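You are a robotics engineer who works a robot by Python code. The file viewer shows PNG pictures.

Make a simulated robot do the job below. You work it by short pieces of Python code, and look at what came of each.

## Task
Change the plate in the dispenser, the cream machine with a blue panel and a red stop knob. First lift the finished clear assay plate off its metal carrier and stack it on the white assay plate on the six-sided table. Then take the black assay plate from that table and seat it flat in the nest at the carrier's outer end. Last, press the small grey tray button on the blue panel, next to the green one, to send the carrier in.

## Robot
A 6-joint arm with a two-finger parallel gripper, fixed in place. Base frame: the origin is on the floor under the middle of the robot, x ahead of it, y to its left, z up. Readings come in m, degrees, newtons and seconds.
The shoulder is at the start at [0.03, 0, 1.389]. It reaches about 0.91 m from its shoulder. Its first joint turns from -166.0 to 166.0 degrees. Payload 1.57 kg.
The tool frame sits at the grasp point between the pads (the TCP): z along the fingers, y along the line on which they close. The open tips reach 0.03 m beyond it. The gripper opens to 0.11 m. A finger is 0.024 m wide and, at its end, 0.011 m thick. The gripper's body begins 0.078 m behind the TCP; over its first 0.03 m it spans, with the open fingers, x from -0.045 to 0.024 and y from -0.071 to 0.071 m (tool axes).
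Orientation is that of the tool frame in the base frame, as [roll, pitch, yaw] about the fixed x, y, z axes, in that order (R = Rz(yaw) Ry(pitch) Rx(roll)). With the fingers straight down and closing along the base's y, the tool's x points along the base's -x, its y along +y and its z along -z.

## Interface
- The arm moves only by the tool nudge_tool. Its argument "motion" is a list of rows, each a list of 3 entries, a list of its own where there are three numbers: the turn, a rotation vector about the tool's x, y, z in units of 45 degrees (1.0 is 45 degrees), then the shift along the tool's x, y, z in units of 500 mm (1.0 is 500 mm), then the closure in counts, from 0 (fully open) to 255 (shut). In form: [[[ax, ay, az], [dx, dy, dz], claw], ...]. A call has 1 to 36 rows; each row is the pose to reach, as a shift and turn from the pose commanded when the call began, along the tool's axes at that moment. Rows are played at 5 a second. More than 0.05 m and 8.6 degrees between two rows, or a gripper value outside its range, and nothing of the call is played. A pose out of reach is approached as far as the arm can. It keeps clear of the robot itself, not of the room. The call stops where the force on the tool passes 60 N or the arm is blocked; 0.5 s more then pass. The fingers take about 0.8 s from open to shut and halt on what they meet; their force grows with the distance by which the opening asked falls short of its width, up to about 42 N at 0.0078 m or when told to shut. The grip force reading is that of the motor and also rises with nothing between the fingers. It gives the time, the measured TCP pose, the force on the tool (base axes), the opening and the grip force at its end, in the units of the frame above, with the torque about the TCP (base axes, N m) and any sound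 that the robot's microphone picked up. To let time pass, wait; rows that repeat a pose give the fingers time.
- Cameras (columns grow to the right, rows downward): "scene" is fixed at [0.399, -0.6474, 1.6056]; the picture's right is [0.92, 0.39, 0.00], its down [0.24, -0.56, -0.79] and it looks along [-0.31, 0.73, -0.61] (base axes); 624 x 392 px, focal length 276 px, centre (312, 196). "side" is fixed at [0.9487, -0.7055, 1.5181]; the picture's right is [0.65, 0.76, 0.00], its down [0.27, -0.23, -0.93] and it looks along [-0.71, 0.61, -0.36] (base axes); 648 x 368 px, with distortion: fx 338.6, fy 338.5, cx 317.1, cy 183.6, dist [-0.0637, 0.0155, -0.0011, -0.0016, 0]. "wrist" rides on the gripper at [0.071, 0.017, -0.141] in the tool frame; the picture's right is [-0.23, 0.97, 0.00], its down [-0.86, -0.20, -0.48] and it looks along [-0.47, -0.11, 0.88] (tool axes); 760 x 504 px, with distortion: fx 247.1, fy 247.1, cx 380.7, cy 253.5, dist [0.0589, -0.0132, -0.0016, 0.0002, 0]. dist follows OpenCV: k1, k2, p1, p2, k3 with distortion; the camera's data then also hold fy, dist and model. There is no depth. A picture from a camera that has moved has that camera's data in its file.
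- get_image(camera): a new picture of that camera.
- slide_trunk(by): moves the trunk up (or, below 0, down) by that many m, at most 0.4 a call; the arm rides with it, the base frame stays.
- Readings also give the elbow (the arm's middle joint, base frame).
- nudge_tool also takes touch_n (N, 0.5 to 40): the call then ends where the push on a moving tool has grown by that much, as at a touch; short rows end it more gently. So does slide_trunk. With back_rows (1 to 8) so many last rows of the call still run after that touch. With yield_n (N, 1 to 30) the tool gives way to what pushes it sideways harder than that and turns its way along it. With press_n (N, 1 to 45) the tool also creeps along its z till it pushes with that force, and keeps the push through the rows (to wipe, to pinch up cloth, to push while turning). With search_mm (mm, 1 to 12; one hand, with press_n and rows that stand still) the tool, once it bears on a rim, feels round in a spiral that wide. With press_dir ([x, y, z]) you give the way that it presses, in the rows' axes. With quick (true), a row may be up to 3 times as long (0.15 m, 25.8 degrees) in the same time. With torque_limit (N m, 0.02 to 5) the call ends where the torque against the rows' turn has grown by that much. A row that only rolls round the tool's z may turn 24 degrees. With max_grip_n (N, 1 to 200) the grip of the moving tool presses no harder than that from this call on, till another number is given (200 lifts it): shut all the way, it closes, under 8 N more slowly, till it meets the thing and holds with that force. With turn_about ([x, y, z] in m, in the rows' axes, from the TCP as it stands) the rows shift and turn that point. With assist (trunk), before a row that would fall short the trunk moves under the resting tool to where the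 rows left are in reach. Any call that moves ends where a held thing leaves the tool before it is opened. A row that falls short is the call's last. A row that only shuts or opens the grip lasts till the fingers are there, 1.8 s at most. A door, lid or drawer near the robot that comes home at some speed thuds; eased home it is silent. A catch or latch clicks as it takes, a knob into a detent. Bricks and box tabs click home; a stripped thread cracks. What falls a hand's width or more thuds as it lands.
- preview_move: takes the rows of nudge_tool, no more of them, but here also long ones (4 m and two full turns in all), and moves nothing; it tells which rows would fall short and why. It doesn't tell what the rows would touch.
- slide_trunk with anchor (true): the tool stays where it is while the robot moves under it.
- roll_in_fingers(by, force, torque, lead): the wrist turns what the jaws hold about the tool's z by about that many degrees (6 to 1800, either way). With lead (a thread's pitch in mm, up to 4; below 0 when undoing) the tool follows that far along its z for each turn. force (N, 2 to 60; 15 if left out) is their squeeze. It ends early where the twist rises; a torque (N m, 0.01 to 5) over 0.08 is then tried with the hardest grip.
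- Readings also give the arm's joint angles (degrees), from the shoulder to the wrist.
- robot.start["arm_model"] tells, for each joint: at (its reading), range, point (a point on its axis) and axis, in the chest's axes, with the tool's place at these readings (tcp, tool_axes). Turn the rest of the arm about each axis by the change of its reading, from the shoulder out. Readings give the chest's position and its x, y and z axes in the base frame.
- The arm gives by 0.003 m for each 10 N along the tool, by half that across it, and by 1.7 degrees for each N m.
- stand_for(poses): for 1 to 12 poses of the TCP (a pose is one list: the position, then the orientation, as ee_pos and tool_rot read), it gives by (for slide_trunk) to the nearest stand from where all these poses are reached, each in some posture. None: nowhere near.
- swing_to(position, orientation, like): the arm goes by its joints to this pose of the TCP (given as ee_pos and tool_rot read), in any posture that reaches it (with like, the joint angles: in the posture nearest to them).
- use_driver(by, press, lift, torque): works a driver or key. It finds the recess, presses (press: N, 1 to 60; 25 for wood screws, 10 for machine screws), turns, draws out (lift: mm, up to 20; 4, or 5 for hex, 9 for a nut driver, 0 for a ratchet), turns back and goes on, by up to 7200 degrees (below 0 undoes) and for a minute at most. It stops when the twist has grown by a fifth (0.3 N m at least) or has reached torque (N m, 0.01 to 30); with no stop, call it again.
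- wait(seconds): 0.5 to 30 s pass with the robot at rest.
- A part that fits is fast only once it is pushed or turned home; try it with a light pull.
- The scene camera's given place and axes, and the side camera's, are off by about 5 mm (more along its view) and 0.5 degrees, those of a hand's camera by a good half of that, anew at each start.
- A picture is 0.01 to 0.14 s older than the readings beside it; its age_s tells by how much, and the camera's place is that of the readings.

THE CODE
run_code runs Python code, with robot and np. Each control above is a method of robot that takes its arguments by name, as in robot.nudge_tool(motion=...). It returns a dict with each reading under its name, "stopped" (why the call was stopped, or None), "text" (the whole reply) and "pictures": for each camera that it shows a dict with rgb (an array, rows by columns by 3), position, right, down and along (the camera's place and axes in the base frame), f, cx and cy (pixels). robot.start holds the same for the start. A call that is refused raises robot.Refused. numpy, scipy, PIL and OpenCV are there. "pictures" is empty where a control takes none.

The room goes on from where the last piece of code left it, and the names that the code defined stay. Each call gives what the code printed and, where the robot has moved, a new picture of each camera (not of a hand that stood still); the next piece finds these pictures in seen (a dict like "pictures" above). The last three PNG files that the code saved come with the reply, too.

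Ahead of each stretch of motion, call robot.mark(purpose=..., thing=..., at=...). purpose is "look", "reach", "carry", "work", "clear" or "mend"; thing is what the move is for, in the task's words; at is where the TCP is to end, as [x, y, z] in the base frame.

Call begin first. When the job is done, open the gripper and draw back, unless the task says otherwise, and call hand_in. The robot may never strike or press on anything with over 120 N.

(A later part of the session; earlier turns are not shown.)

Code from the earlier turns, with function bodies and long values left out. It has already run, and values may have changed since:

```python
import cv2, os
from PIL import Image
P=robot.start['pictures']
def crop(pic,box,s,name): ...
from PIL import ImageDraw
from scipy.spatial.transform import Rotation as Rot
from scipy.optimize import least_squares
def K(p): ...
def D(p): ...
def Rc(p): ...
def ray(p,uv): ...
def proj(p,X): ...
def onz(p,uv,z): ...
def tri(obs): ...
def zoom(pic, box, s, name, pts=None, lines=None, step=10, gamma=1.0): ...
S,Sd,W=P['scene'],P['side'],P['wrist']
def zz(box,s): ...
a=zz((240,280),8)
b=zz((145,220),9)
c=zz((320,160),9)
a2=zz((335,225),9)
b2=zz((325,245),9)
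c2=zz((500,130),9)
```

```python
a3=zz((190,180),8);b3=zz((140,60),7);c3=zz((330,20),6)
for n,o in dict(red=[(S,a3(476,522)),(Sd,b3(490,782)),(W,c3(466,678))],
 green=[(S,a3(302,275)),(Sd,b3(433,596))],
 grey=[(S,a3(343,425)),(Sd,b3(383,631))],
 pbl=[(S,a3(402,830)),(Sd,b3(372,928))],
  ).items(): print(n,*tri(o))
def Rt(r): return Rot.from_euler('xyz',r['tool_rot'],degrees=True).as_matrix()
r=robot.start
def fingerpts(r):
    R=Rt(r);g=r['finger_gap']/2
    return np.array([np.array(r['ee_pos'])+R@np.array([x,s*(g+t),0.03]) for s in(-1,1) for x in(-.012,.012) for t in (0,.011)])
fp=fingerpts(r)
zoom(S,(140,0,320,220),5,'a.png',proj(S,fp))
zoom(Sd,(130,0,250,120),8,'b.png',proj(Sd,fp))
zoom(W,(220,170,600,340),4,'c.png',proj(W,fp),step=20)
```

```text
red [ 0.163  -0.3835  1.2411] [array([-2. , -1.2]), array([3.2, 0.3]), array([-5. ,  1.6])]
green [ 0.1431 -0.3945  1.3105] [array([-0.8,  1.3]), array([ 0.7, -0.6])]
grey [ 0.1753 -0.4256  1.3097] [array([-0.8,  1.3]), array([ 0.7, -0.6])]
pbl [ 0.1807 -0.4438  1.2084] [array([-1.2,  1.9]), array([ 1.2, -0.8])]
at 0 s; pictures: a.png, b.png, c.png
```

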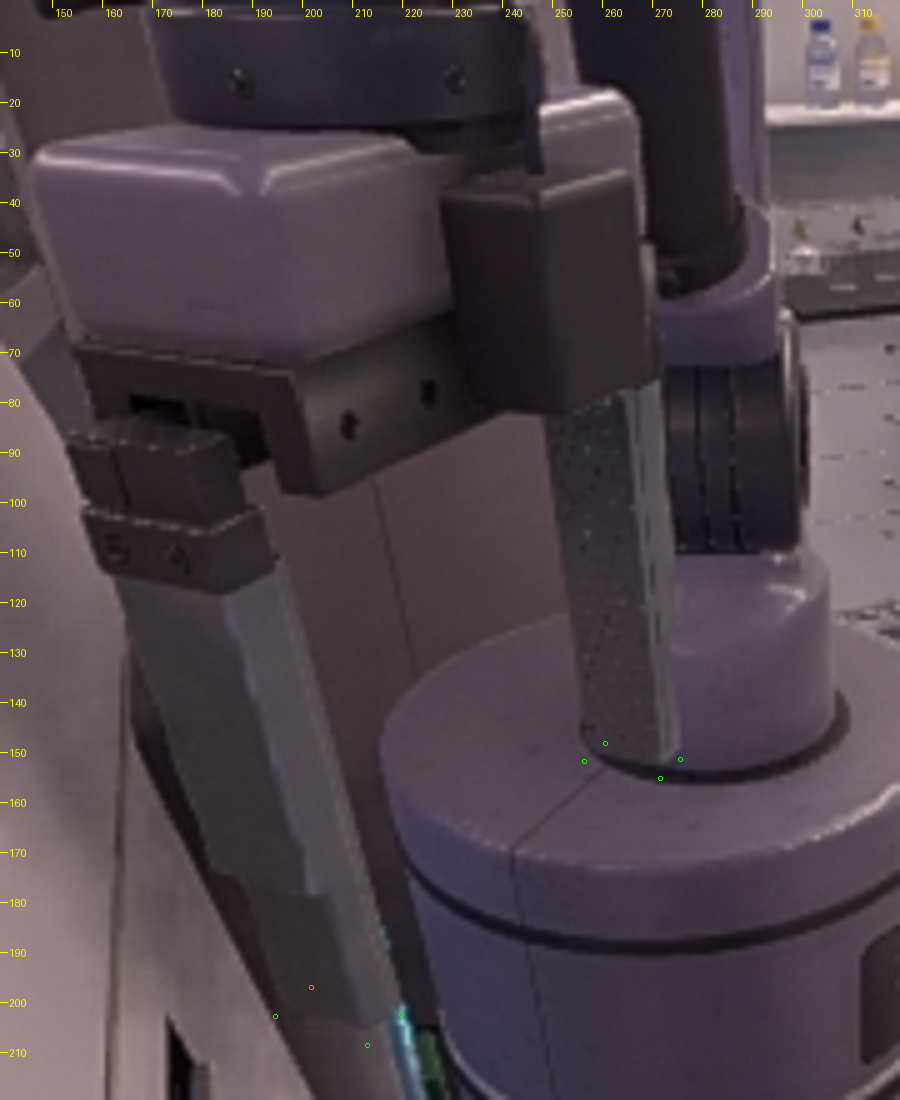

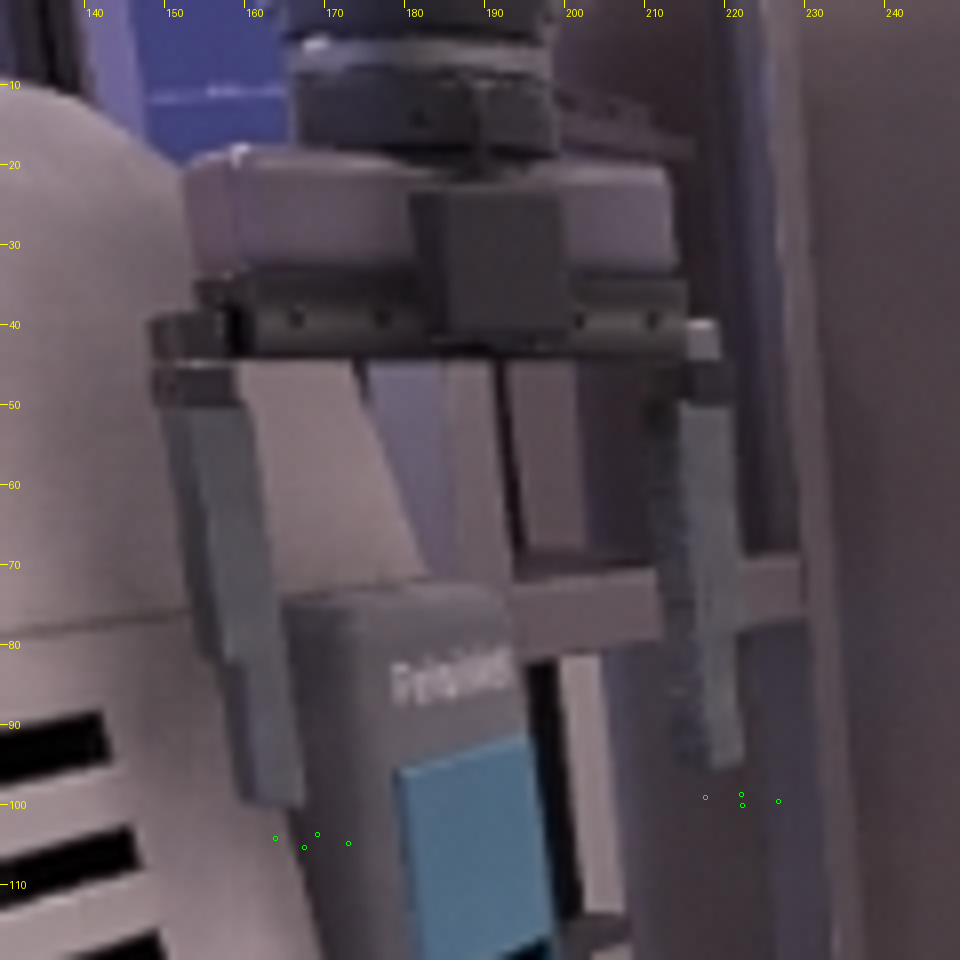

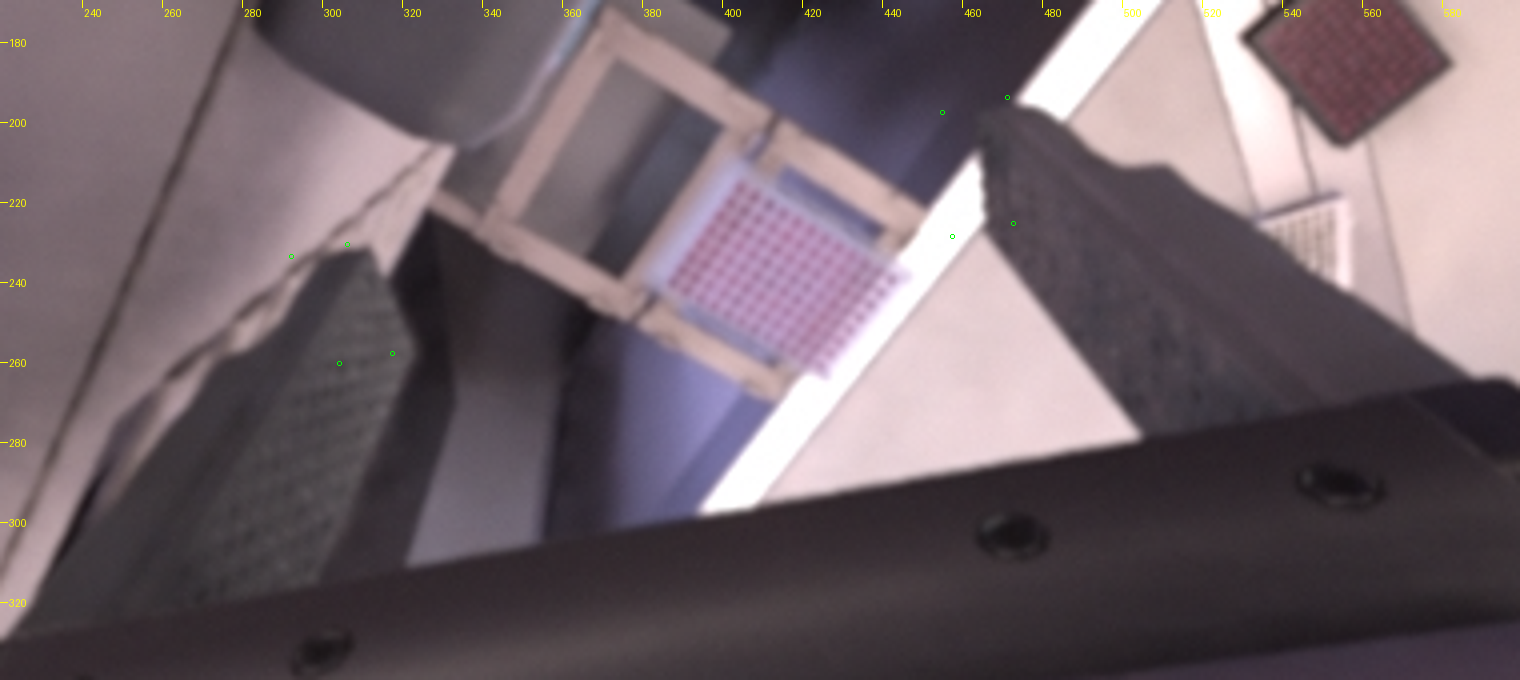

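```python
from scipy.spatial.transform import Slerp
last=robot.start
def Rdown(yaw): return Rot.from_euler('xyz',[180,0,180+yaw],degrees=True).as_matrix()
def cnt(gap): return float(np.clip(255*(1-gap/0.11),0,255))
def torows(poses,base=None):
    p0,R0=(np.array(last['ee_pos']),Rt(last)) if base is None else base
    return [[(Rot.from_matrix(R0.T@R).as_rotvec(degrees=True)/45).tolist(),(R0.T@(np.array(p)-p0)/.5).tolist(),int(round(g))] for p,R,g in poses]
def bez(C,t):
    C=np.array(C,float)
    while len(C)>1: C=C[:-1]*(1-t)+C[1:]*t
    return C[0]
def path(ctrl,R1,g0,g1=None,vmax=.035,wmax=6.5,rot=(0,1),grip=(0,1),nmin=3):
    p0,R0=np.array(last['ee_pos']),Rt(last)
    if g1 is None: g1=g0
    ts=np.linspace(0,1,400);pts=np.array([bez([p0]+list(ctrl),t) for t in ts])
    L=np.r_[0,np.cumsum(np.linalg.norm(np.diff(pts,axis=0),axis=1))]+ts*1e-9
    sl=Slerp([0,1],Rot.from_matrix([R0,R1]))
    for n in range(nmin,37):
        tt=np.arange(0,n+1)/n; s=.5-.5*np.cos(np.pi*tt)
        pp=np.array([np.interp(s*L[-1],L,pts[:,k]) for k in range(3)]).T
        q=np.clip((tt-rot[0])/(rot[1]-rot[0]),0,1); q=.5-.5*np.cos(np.pi*q); RR=sl(np.clip(q,0,1))
        gg=g0+(g1-g0)*np.clip((tt-grip[0])/(grip[1]-grip[0]),0,1)
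        if np.linalg.norm(np.diff(pp,axis=0),axis=1).max()<=vmax and np.degrees((RR[1:]*RR[:-1].inv()).magnitude()).max()<=wmax: break
    return [(pp[i],RR[i].as_matrix(),gg[i]) for i in range(1,n+1)]
log=[]
def go(poses,**k):
    global last
    r=robot.nudge_tool(motion=torows(poses),**k); last=r; log.append(r); print(r['text']); return r
T1=np.array([0.376,-0.388,1.215])
pa=path([[0.33,-0.375,1.45],[0.376,-0.388,1.36],T1],Rdown(45),0,rot=(0.1,0.9))
print(len(pa))
for p,R,g in pa:
    cam=p+R@[.071,.017,-.141]; print(p, 'cam u,z',round((cam[0]+cam[1])*.7071,3),round(cam[2],3))
print(robot.preview_move(motion=torows(pa))['text'])
print(robot.stand_for(poses=[[.378,-.386,1.135,180,0,-135],[.566,-.0255,.925,180,0,-82.3],[.408,.0235,.91,180,0,-143],[.378,-.39,1.135,180,0,135],[.378,-.39,1.22,180,0,135]])['text'])
```

```text
15
[ 0.2127 -0.4199  1.4522] cam u,z -0.185 1.593
[ 0.2228 -0.4162  1.4517] cam u,z -0.175 1.593
[ 0.2392 -0.4104  1.4497] cam u,z -0.161 1.591
[ 0.2609 -0.4035  1.4448] cam u,z -0.144 1.586
[ 0.2862 -0.3965  1.4347] cam u,z -0.125 1.576
[ 0.3121 -0.3909  1.4171] cam u,z -0.108 1.558
[ 0.3347 -0.3876  1.3918] cam u,z -0.094 1.533
[ 0.3517 -0.3864  1.3614] cam u,z -0.086 1.502
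[ 0.3629 -0.3864  1.3292] cam u,z -0.081 1.47
[ 0.3698 -0.387   1.2981] cam u,z -0.08 1.439
[ 0.3735 -0.3875  1.2701] cam u,z -0.079 1.411
[ 0.3752 -0.3878  1.2469] cam u,z -0.079 1.388
[ 0.3758 -0.388   1.2294] cam u,z -0.08 1.37
[ 0.376  -0.388   1.2186] cam u,z -0.079 1.36
[ 0.376 -0.388  1.215] cam u,z -0.079 1.356
every row is in reach
by: 0.0
at 0 s; pictures: scene, wrist, side
```

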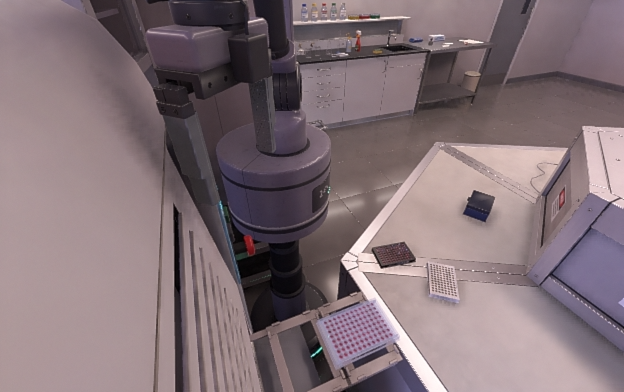

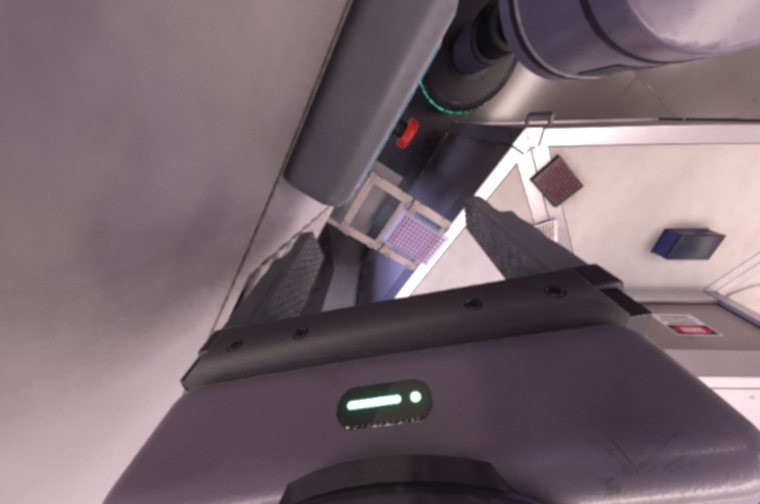

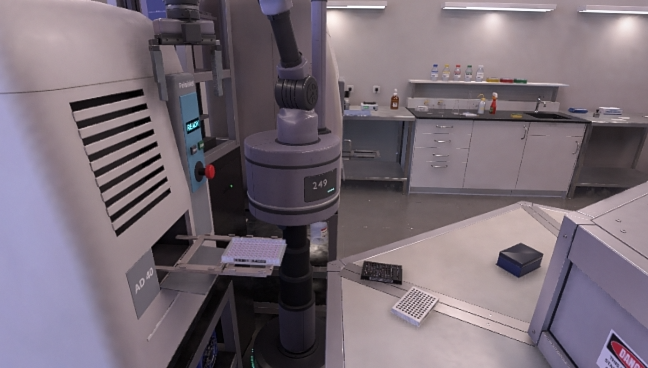

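```python
T1=np.array([0.376,-0.390,1.20])
robot.mark(purpose='reach',thing='clear assay plate',at=[0.376,-0.39,1.14])
r1=go(path([[0.33,-0.375,1.45],[0.376,-0.39,1.36],T1],Rdown(45),0,rot=(0.1,0.9)))
```

```text
clock: 3.6
ee_pos: [0.3744, -0.3901, 1.2]
tool_rot: [-180.0, 0.0, -135.0]
contact_force: [0.4, 0.1, -0.1]
wrist_torque: [-0.05, -0.02, -0.02]
finger_gap: 0.1102
gripper_force: 0.0
joint angles: [48.5, 41.7, 0.0, 88.9, -15.5, 57.7, -109.0]
elbow: [0.1972, -0.1924, 1.6226]
joints allow a turn about the tool's z of: [280.0, -60.0]
trunk travel left (down, up): [-0.382, 0.208]
chest position: [-0.0003, 0.0004, 1.3888]
chest axes: [[1.0, 0.0, 0.0], [0.0, 1.0, 0.0001], [0.0, -0.0001, 1.0]]
at 4 s; pictures: scene, wrist, side
```

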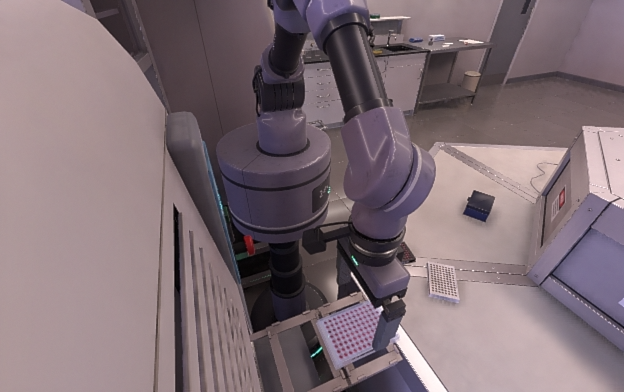

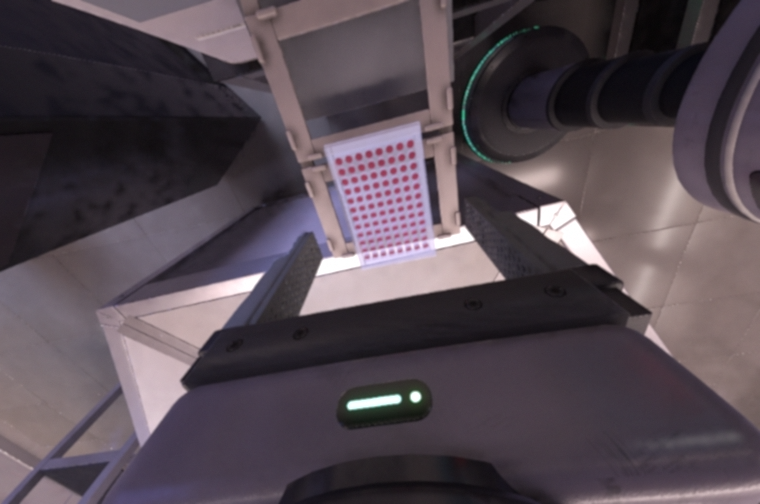

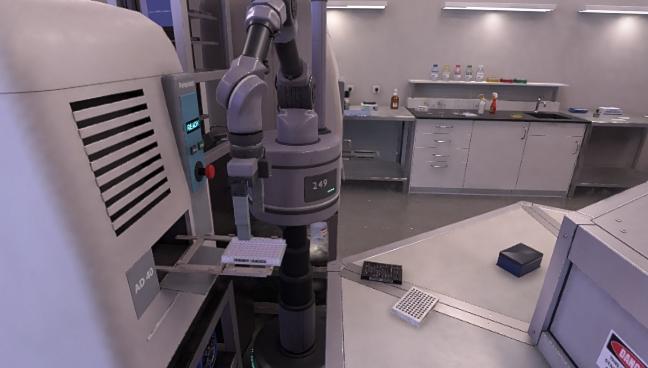

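```python
P1=dict(seen); W1=P1['wrist']
print(Rt(r1).T@(W1['position']-r1['ee_pos']), Rt(robot.start).T@(W['position']-robot.start['ee_pos']))
print(Rt(r1).T@Rc(W1)); print(Rt(robot.start).T@Rc(W))
print(r1['ee_pos'],r1['tool_rot'],r1['pictures'].keys())
fp=fingerpts(r1)
zoom(W1,(270,90,500,290),6,'a.png',proj(W1,fp))
zoom(P1['scene'],(290,220,430,392),6,'b.png',proj(S,fp))
zoom(P1['side'],(190,150,310,290),7,'c.png',proj(Sd,fp))
```

```text
[ 0.0696  0.0153 -0.1407] [ 0.0712  0.0161 -0.1411]
[[-0.2257 -0.8568 -0.4636]
 [ 0.9742 -0.1979 -0.1085]
 [ 0.0012 -0.4761  0.8794]]
[[-0.2267 -0.8554 -0.4657]
 [ 0.974  -0.1982 -0.11  ]
 [ 0.0018 -0.4785  0.8781]]
[0.3744, -0.3901, 1.2] [-180.0, 0.0, -135.0] dict_keys([])
at 4 s; pictures: a.png, b.png, c.png
```

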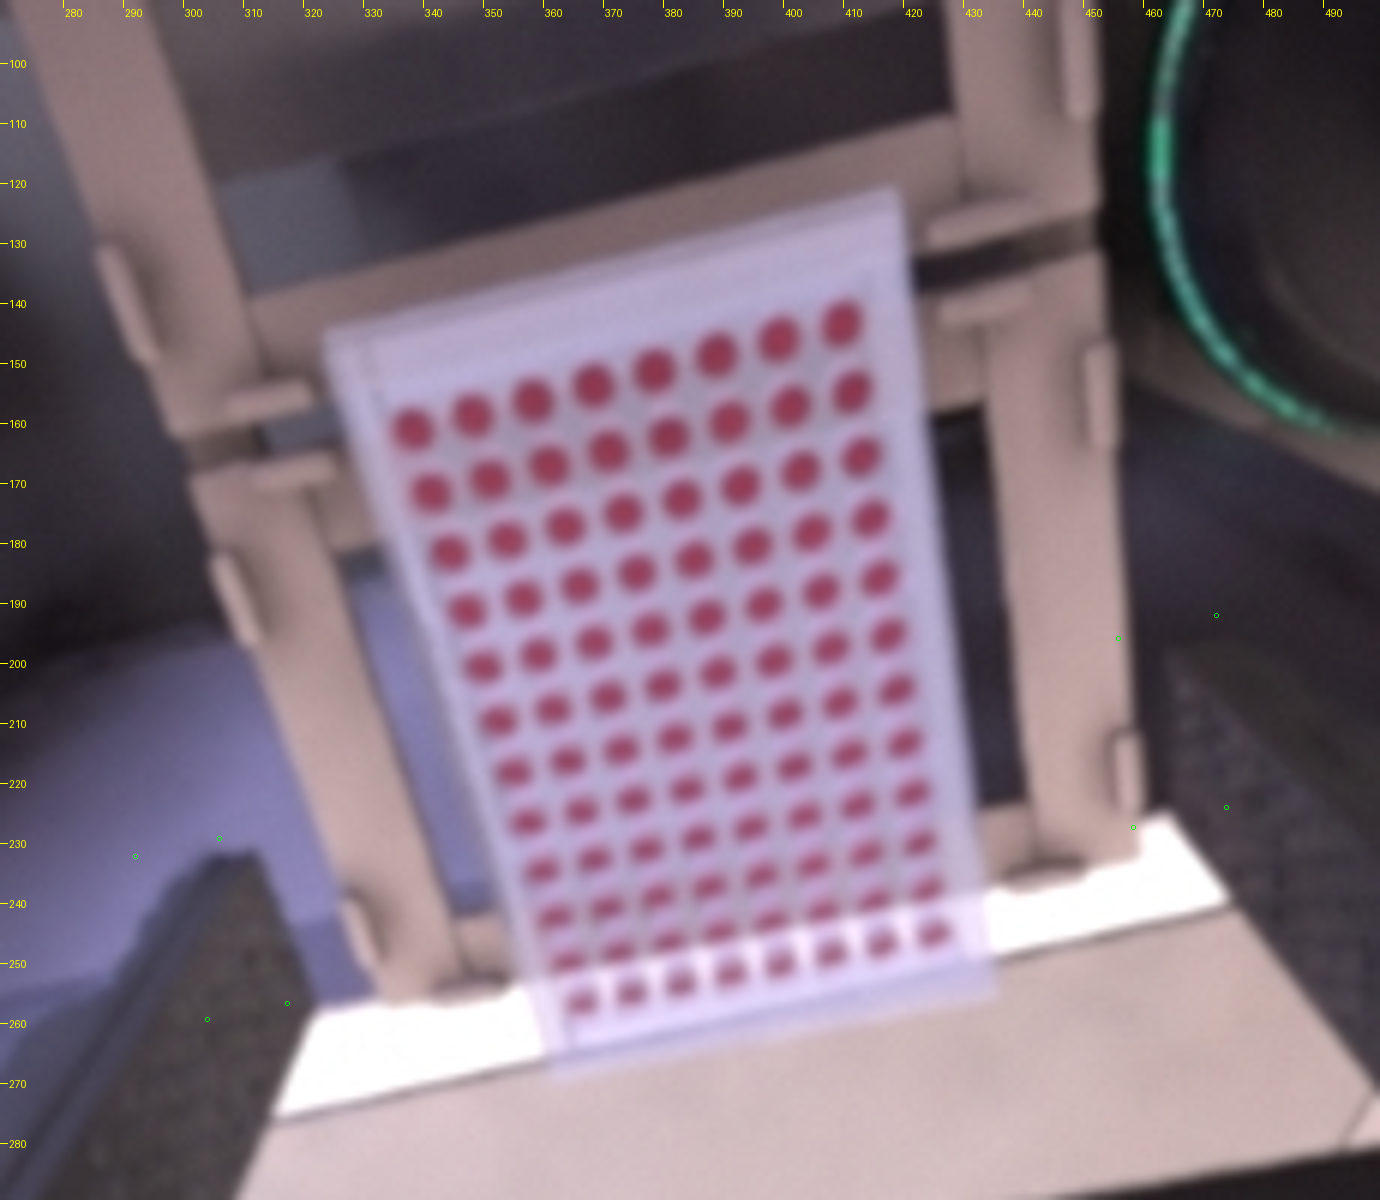

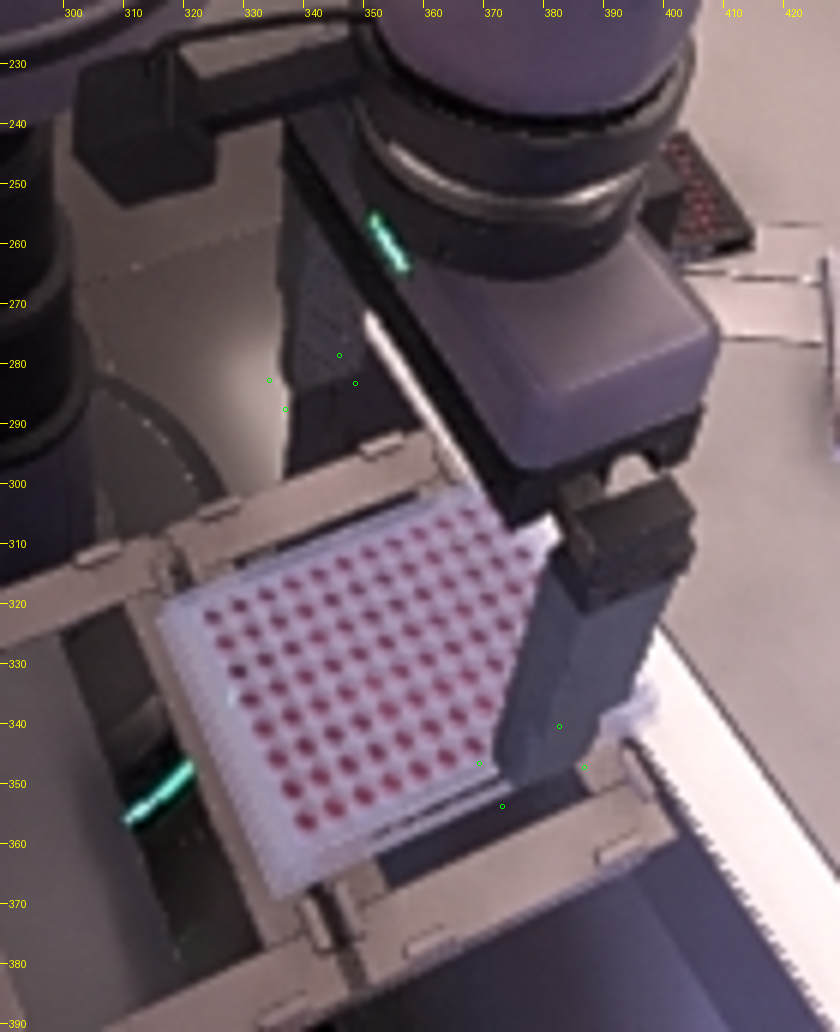

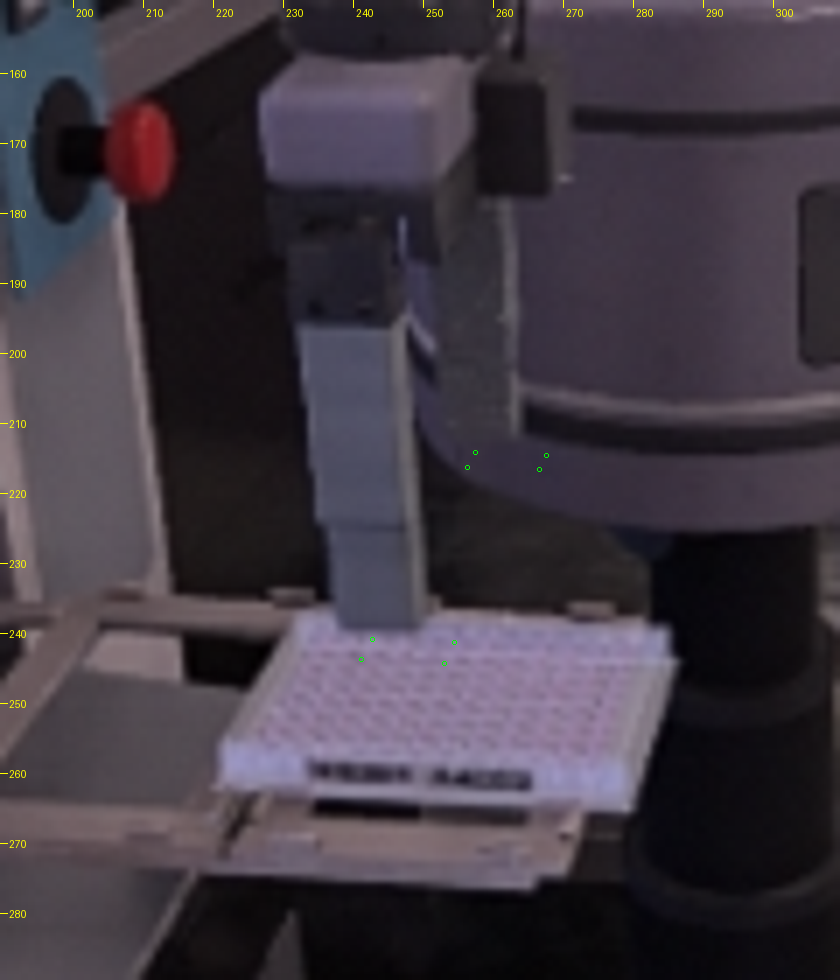

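```python
g=robot.get_image(camera='wrist'); print(g['text']); print(g['pictures']['wrist']['position'],W1['position'])
from scipy import ndimage as ni
GI=np.array([[i,j] for i in range(12) for j in range(8)],float)   # i along the long side
GRID=np.c_[(GI[:,0]-5.5)*.009,(GI[:,1]-3.5)*.009,np.zeros(96)]
def wells(pic,corn,mode='red',sig=1.0,idx=None):
    # corn: pixels of (0,0),(11,0),(11,7),(0,7)
    im=pic['rgb'].astype(float)
    f={'red':(im[...,0]-im[...,1])/(im[...,0]+im[...,1]+20),'dark':-im.mean(2),'g':-im[...,1]}[mode]
    f=ni.gaussian_filter(f,sig)-ni.gaussian_filter(f,sig*2.5)
    co=ni.spline_filter(f)
    src=np.array([[0,0],[11,0],[11,7],[0,7]] if idx is None else idx,float)
    H=cv2.findHomography(src,np.array(corn,float))[0]
    for it in range(2):
        q=cv2.perspectiveTransform(GI[None],H)[0]; out=[]
        o=np.arange(-1.5,1.51,.05);X,Y=np.meshgrid(o,o)
        for u,v in q:
            val=ni.map_coordinates(co,[v+Y,u+X],prefilter=False);k=val.argmax();out.append([u+X.flat[k],v+Y.flat[k]])
        out=np.array(out);H,m=cv2.findHomography(GI,out,cv2.RANSAC,0.6)
    return out,m[:,0]>0
w1z=zz((270,90),6)
gS=wells(S,[a(808,614),a(1207,436),a(1057,194),a(683,343)],sig=.9)
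gW0=wells(W,[c(612,727),c(950,925),c(1109,714),c(769,510)],mode='g',sig=.6)
gW1=wells(W1,[w1z(413,429),w1z(581,1003),w1z(933,933),w1z(843,324)],sig=1.8)
print(gS[1].sum(),gW0[1].sum(),gW1[1].sum())
def pnp(p,g):
    ok,rv,tv=cv2.solvePnP(GRID[g[1]],g[0][g[1]],K(p),D(p),flags=cv2.SOLVEPNP_IPPE)
    rv,tv=cv2.solvePnPRefineLM(GRID[g[1]],g[0][g[1]],K(p),D(p),rv,tv)
    return p['position']+Rc(p)@tv[:,0],Rot.from_matrix(Rc(p)@cv2.Rodrigues(rv)[0]).as_euler('xyz',degrees=True)
for p,g_ in((S,gS),(W,gW0),(W1,gW1)): print(pnp(p,g_))
zoom(W,(270,210,350,280),10,'a.png',gamma=.7)
zoom(W,(445,180,525,250),10,'b.png',gamma=.7)
zoom(S,(180,125,290,220),10,'c.png',gamma=.6)
```

```text
taken
[ 0.3144 -0.4285  1.3407] [ 0.3144 -0.4285  1.3407]
96 96 96
(array([ 0.3779, -0.3871,  1.1135]), array([ 0.1571,  0.0761, 44.9422]))
(array([ 0.3777, -0.3863,  1.1125]), array([-0.2418,  0.4562, 44.5874]))
(array([ 0.3749, -0.3855,  1.1109]), array([ 0.0222,  1.066 , 44.6164]))
at 4 s; pictures: a.png, b.png, c.png
```

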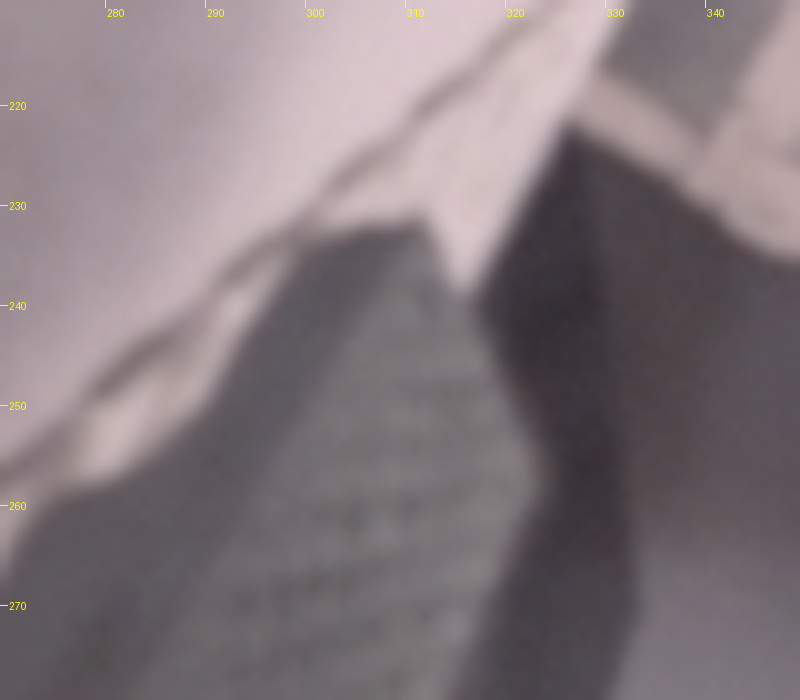

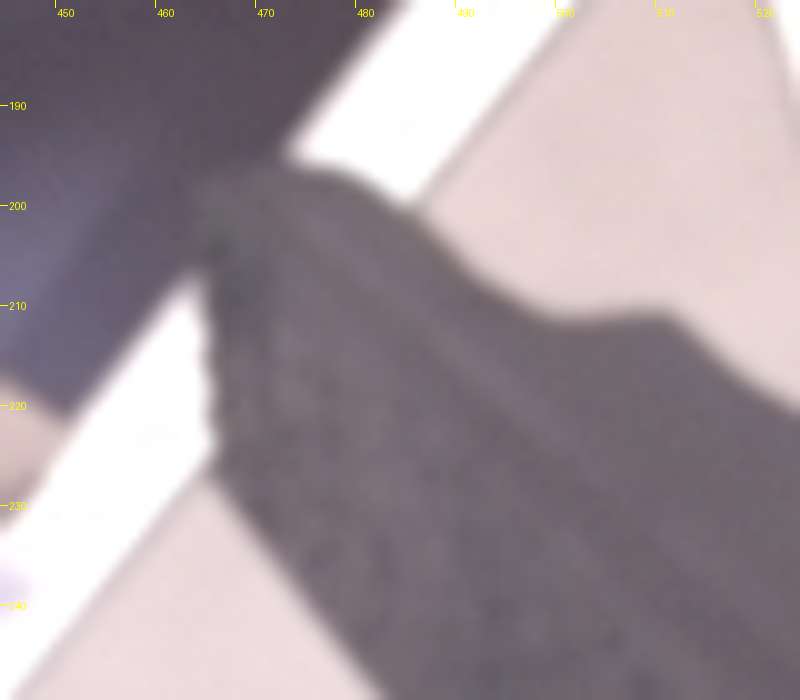

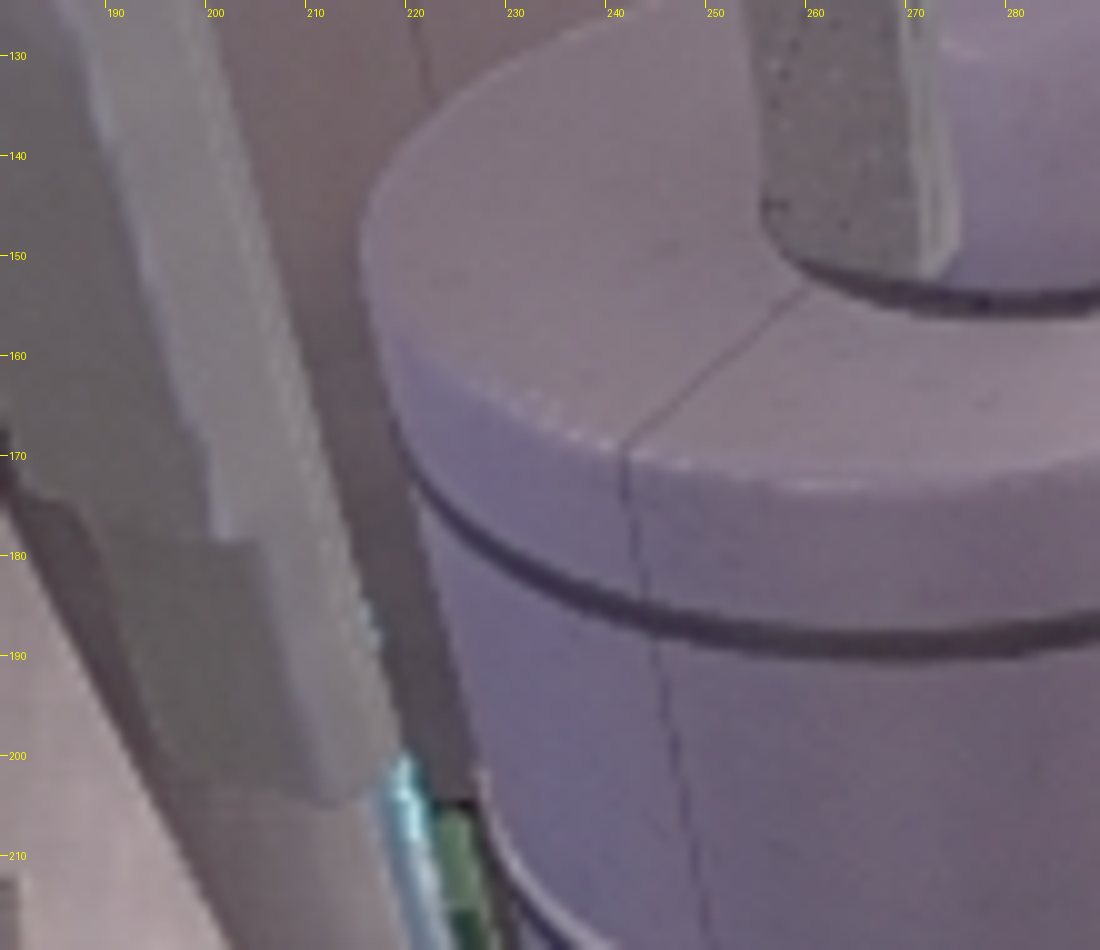

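```python
gwS=wells(S,[a2(1088,635),a2(1052,396),a2(864,357),a2(881,590)],mode='dark',sig=.6)
gwSd=wells(Sd,[b2(841,657),b2(985,484),b2(797,399),b2(649,558)],mode='dark',sig=.5)
print(gwS[1].sum(),gwSd[1].sum(),pnp(S,gwS),pnp(Sd,gwSd))
RWn=Rot.from_matrix([Rt(r1).T@Rc(W1),Rt(robot.start).T@Rc(W)]).mean().as_matrix(); tWn=np.array([.071,.0167,-.141])
poses={0:(robot.start,W),1:(r1,W1)}
def RV(v): return Rot.from_rotvec(np.radians(v)).as_matrix()
def Rz(d): return RV([0,0,d])
def fproj(p,X):
    Xc=(np.atleast_2d(X)-p['position'])@np.array([p['right'],p['down'],p['along']]).T
    x,y=Xc[:,0]/Xc[:,2],Xc[:,1]/Xc[:,2];k1,k2,p1,p2,k3=D(p);r2=x*x+y*y;q=1+k1*r2+k2*r2*r2
    return np.c_[p['f']*(x*q+2*p1*x*y+p2*(r2+2*x*x))+p['cx'],p.get('fy',p['f'])*(y*q+p1*(r2+2*y*y)+2*p2*x*y)+p['cy']]
def mk(p,pos,R): q=dict(p);q.update(position=pos,right=R[:,0],down=R[:,1],along=R[:,2]);return q
V={};PR={}
def var(n,v,sig=None):
    V[n]=np.array(v,float)
    if sig is not None: PR[n]=(np.array(v,float),np.array(sig,float))
var('S',np.zeros(6),[.004,.004,.007,.5,.5,.5]);var('Sd',np.zeros(6),[.004,.004,.007,.5,.5,.5]);var('W',np.zeros(6),[.003,.003,.004,.35,.35,.35])
var('tip',[.0115,.03,.0551,.011],[.001,.0015,.0007,.001])
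def addpose(k,r,w): poses[k]=(r,w); var('p%s'%k,np.zeros(6),[.0006]*3+[.08]*3)
addpose(0,robot.start,W);addpose(1,r1,W1)
def tool(v,k):
    r,w=poses[k];d=v['p%s'%k]
    R0=Rt(r);Rw=Rc(w)@RWn.T;u,s_,vv=np.linalg.svd(R0+Rw);R=u@vv
    p=.5*(np.array(r['ee_pos'])+w['position']-R@tWn)
    return p+d[:3],RV(d[3:])@R
def cam(v,c,pic=None):
    if c in('S','Sd'):
        p={'S':S,'Sd':Sd}[c];d=v[c];R=Rc(p);return mk(pic or p,p['position']+R@d[:3],R@RV(d[3:]))
    t,R=tool(v,c);d=v['W'];return mk(poses[c][1],t+R@(tWn+RWn@d[:3]),R@RWn@RV(d[3:]))
def plate(n,L): return lambda v:v[n][:3]+np.atleast_2d(L)@Rz(v[n][3]).T
def tip(k,sx,sy,outer):
    def f(v):
        t,R=tool(v,k);w,z,g,th=v['tip'];return t+R@np.array([sx*w,sy*(g+outer*th),z])
    return f
OB=[]
def ob(name,c,f,uv,s): OB.append((name,c,f,np.atleast_2d(np.array(uv,float)),s))
def pt(name,obs,s=.6):
    var(name,tri([(cam(V,c),uv) for c,uv in obs])[0])
    for c,uv in obs: ob(name,c,(lambda v,n=name:v[n]),uv,s)
var('clear',[.377,-.386,1.112,45]);var('white',[.566,-.0255,.893,97.7]);var('black',[.408,.0235,.891,37])
for c_,g_,s in(('S',gS,.7),(0,gW0,.8),(1,gW1,.4)): ob('clear',c_,plate('clear',GRID[g_[1]]),g_[0][g_[1]],s)
for c_,g_,s in(('S',gwS,2),('Sd',gwSd,2)): ob('white',c_,plate('white',GRID[g_[1]]),g_[0][g_[1]],s)
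for c_,k,L in[(0,0,[(1,-1,0,311.8,231.3),(-1,-1,0,323.3,257.8),(1,1,0,463.3,197.5),(-1,1,0,465.5,227.5)]),
  ('S',0,[(1,1,0,255.8,148),(-1,1,0,271.3,152.2),(-1,1,1,275.5,148.5),(-1,-1,1,211.5,205),(1,-1,1,195.5,200)]),
  ('Sd',0,[(1,-1,1,159.7,99.5),(-1,-1,0,167.5,100.2),(-1,1,1,222.3,95)]),
  ('Sd',1,[(1,-1,1,237.8,239.3),(-1,-1,1,248.7,239.3),(-1,1,1,264,210.5)])]:
    for sx,sy,o,u,v_ in L: ob('tip%s'%k,c_,tip(k,sx,sy,o),[u,v_],.8)
pt('k2',[('S',a2(624,150)),('Sd',b2(692,184)),(0,c2(755,505))])
pt('k3',[('S',a2(727,303)),('Sd',b2(692,320)),(0,c2(507,700))])
pt('k1',[('S',a2(337,205)),('Sd',b2(352,142)),(0,c2(528,235))])
pt('k4',[('S',a2(420,368)),('Sd',b2(324,277)),(0,c2(285,455))])
pt('t1',[('S',a2(253,425)),('Sd',b2(152,288)),(0,c2(152,298))])
pt('t2',[('S',a2(240,250)),('Sd',b2(250,162)),(0,c2(436,147))])
pt('red',[('S',a3(476,522)),('Sd',b3(490,782)),(0,c3(466,678))])
pt('tab3',[('S',a(692,195)),('Sd',b(943,139)),(1,w1z(1103,393))])
pt('tab4',[('S',a(908,111)),('Sd',b(1165,149)),(1,w1z(1129,773))])
pt('tab5',[('S',a(975,775)),('Sd',b(778,448)),(1,w1z(235,602))])
pt('tab6',[('S',a(1226,653)),('Sd',b(1055,463)),(1,w1z(360,932))])
pt('grey',[('S',a3(343,425)),('Sd',b3(383,631))],1)
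pt('green',[('S',a3(302,275)),('Sd',b3(433,596))],1)
def solve(show=True):
    names=list(V);sz=np.cumsum([0]+[len(V[n]) for n in names])
    un=lambda x:{n:x[sz[i]:sz[i+1]] for i,n in enumerate(names)}
    def res(x):
        v=un(x);cs={};out=[(v[n]-m)/s for n,(m,s) in PR.items()]
        for nm,c_,f,uv,s in OB:
            if c_ is None: out.append(np.ravel(f(v)-uv)/s);continue
            if c_ not in cs: cs[c_]=cam(v,c_)
            out.append(((fproj(cs[c_],f(v))-uv)/s).ravel())
        return np.concatenate(out)
    s=least_squares(res,np.concatenate([V[n] for n in names]),x_scale='jac',loss='soft_l1',f_scale=2,max_nfev=25)
    V.update(un(s.x));sd=un(np.sqrt(np.diag(np.linalg.pinv(s.jac.T@s.jac))))
    if show:
        for n in names: print(n,V[n],'+-',sd[n])
        print([(nm,c_,round(float(np.sqrt(((fproj(cam(V,c_),f(V))-uv)**2).sum(1).mean())),2)) for nm,c_,f,uv,s_ in OB if c_ is not None])
solve()
print(tool(V,1))
```

```text
93 43 (array([ 0.5696, -0.012 ,  0.8812]), array([-0.0573, -0.02  , 97.2529])) (array([ 0.5622, -0.0208,  0.8851]), array([ 0.3429,  0.1537, 97.7807]))
code10:73: RuntimeWarning: invalid value encountered in sqrt
  V.update(un(s.x));sd=un(np.sqrt(np.diag(np.linalg.pinv(s.jac.T@s.jac))))
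S [-0.0011  0.0019  0.0008 -0.2423  0.1091  0.1227] +- [0.0015 0.0016 0.0016 0.1765 0.1788 0.1582]
Sd [ 0.0022  0.0031  0.0009 -0.4383  0.4825 -0.0383] +- [0.0027 0.0033 0.0028 0.2411 0.2026 0.1583]
W [-0.0065 -0.      0.001  -0.1487  0.2267 -0.0106] +- [0.0006 0.0009 0.0015 0.1504 0.1467 0.1709]
tip [0.0115 0.0292 0.0553 0.0107] +- [0.0003 0.0014 0.0003 0.0006]
p0 [-0.0003  0.0002 -0.0002  0.0312  0.0398  0.0206] +- [0.0006 0.0006 0.0006 0.0779 0.0788 0.074 ]
p1 [ 0.0002 -0.0002  0.0003  0.0188 -0.0513  0.0015] +- [0.0006 0.0006 0.0006 0.0782 0.083  0.0743]
clear [ 0.3783 -0.3897  1.1101 44.7394] +- [0.0007 0.0007 0.0017 0.1855]
white [ 0.5721 -0.0137  0.8737 97.1967] +- [0.0019 0.0028 0.0038 0.8015]
black [ 61.6151   5.7945  67.7602 -87.5658] +- [nan nan nan nan]
k2 [0.4385 0.1033 0.8733] +- [0.0021 0.0033 0.0043]
k3 [0.4859 0.0377 0.874 ] +- [0.0021 0.003  0.0041]
k1 [0.3399 0.0289 0.8733] +- [0.0019 0.003  0.0043]
k4 [ 0.387  -0.0359  0.8734] +- [0.0018 0.0026 0.0041]
t1 [ 0.3353 -0.0678  0.8541] +- [0.0018 0.0025 0.0041]
t2 [0.3104 0.0074 0.8594] +- [0.0018 0.0029 0.0044]
red [ 0.163  -0.381   1.2305] +- [0.0009 0.0009 0.002 ]
tab3 [ 0.3085 -0.363   1.1032] +- [0.0008 0.0011 0.0025]
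tab4 [ 0.3515 -0.3206  1.1037] +- [0.0009 0.0012 0.0024]
tab5 [ 0.405  -0.4597  1.1027] +- [0.0009 0.0008 0.002 ]
tab6 [ 0.448  -0.4166  1.1016] +- [0.0009 0.0009 0.002 ]
grey [ 0.1658 -0.4152  1.2943] +- [0.0033 0.0026 0.0034]
green [ 0.1318 -0.3822  1.2945] +- [0.0039 0.0031 0.0036]
[('clear', 'S', 0.08), ('clear', 0, 0.17), ('clear', 1, 0.16), ('white', 'S', 0.15), ('white', 'Sd', 0.18), ('tip0', 0, 0.51), ('tip0', 0, 0.66), ('tip0', 0, 0.37), ('tip0', 0, 0.45), ('tip0', 'S', 1.0), ('tip0', 'S', 0.33), ('tip0', 'S', 0.52), ('tip0', 'S', 1.06), ('tip0', 'S', 0.74), ('tip0', 'Sd', 0.54), ('tip0', 'Sd', 0.58), ('tip0', 'Sd', 0.1), ('tip1', 'Sd', 0.4), ('tip1', 'Sd', 0.7), ('tip1', 'Sd', 0.41), ('k2', 'S', 0.3), ('k2', 'Sd', 0.13), ('k2', 0, 0.16), ('k3', 'S', 0.2), ('k3', 'Sd', 0.07), ('k3', 0, 0.13), ('k1', 'S', 0.32), ('k1', 'Sd', 0.32), ('k1', 0, 0.46), ('k4', 'S', 0.34), ('k4', 'Sd', 0.34), ('k4', 0, 0.32), ('t1', 'S', 0.16), ('t1', 'Sd', 0.06), ('t1', 0, 0.09), ('t2', 'S', 0.38), ('t2', 'Sd', 0.13), ('t2', 0, 0.17), ('red', 'S', 0.29), ('red', 'Sd', 0.48), ('red', 0, 0.15), ('tab3', 'S', 0.1), ('tab3', 'Sd', 0.3), ('tab3', 1, 0.08), ('tab4', 'S', 0.15), ('tab4', 'Sd', 0.15), ('tab4', 1, 0.08), ('tab5', 'S', 0.17), ('tab5', 'Sd', 0.83), ('tab5', 1, 0.22), ('tab6', 'S', 0.13), ('tab6', 'Sd', 0.48), ('tab6', 1, 0.2), ('grey', 'S', 0.01), ('grey', 'Sd', 0.02), ('green', 'S', 0.14), ('green', 'Sd', 0.21)]
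(array([ 0.3756, -0.3904,  1.2001]), array([[-0.7069, -0.7073,  0.0002],
       [-0.7073,  0.7069,  0.0001],
       [-0.0002, -0.0001, -1.    ]]))
at 4 s; pictures: none, as the robot has not moved
```

```python
del V['black']
cS,cSd,c0,c1=cam(V,'S'),cam(V,'Sd'),cam(V,0),cam(V,1)
for n,o in dict(
  pl_near_out_bot=[(cS,a(1275,472)),(cSd,b(1219,414))],
  pl_near_in_bot=[(cS,a(772,720)),(cSd,b(686,386))],
  pl_far_out_top=[(cS,a(1085,146)),(cSd,b(1266,176)),(c1,w1z(998,993))],
  win_near_in=[(cS,a(917,708)),(c1,w1z(335,556))],
  win_near_out=[(cS,a(1188,582)),(c1,w1z(455,918))],
  win_far_out=[(cS,a(955,176)),(c1,w1z(1026,802))],
  win2=[(cS,a(752,785)),(c1,w1z(245,300))],
  win3=[(cS,a(565,326)),(c1,w1z(955,113))],
  ).items(): print(n,*tri(o))
def rect(c,yaw,z,l=.12776,w=.08548):
    return np.array([np.r_[c[:2],z]+Rz(yaw)@[sx*l/2,sy*w/2,0] for sx,sy in((1,1),(1,-1),(-1,-1),(-1,1),(1,1))])
C=V['clear'];Ls=[rect(C,C[3],z) for z in(1.0985,1.113)]
zoom(cS,(300,280,420,392),8,'a.png',lines=[fproj(cS,L) for L in Ls])
zoom(cSd,(205,220,305,290),12,'b.png',lines=[fproj(cSd,L) for L in Ls])
zoom(c1,(290,105,470,280),6,'c.png',lines=[fproj(c1,L) for L in Ls])
```

```text
pl_near_out_bot [ 0.4518 -0.3732  1.0977] [array([-0.1,  0.2]), array([ 0.1, -0.1])]
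pl_near_in_bot [ 0.3639 -0.4643  1.0992] [array([ 0., -0.]), array([-0.,  0.])]
pl_far_out_top [ 0.3941 -0.3181  1.1131] [array([-0.3, -0.7]), array([-0.1,  0.3]), array([-0.7,  0.4])]
win_near_in [ 0.3912 -0.4499  1.0978] [array([ 0.3, -0.1]), array([-0.1, -0.5])]
win_near_out [ 0.4383 -0.4034  1.0974] [array([ 0.1, -0.1]), array([-0.1, -0.2])]
win_far_out [ 0.3664 -0.3283  1.0952] [array([-0.,  0.]), array([0. , 0.1])]
win2 [ 0.3646 -0.4767  1.0988] [array([ 0.4, -0.1]), array([-0. , -0.9])]
win3 [ 0.2913 -0.4023  1.0961] [array([0.1, 0. ]), array([ 0. , -0.1])]
at 4 s; pictures: a.png, b.png, c.png
```

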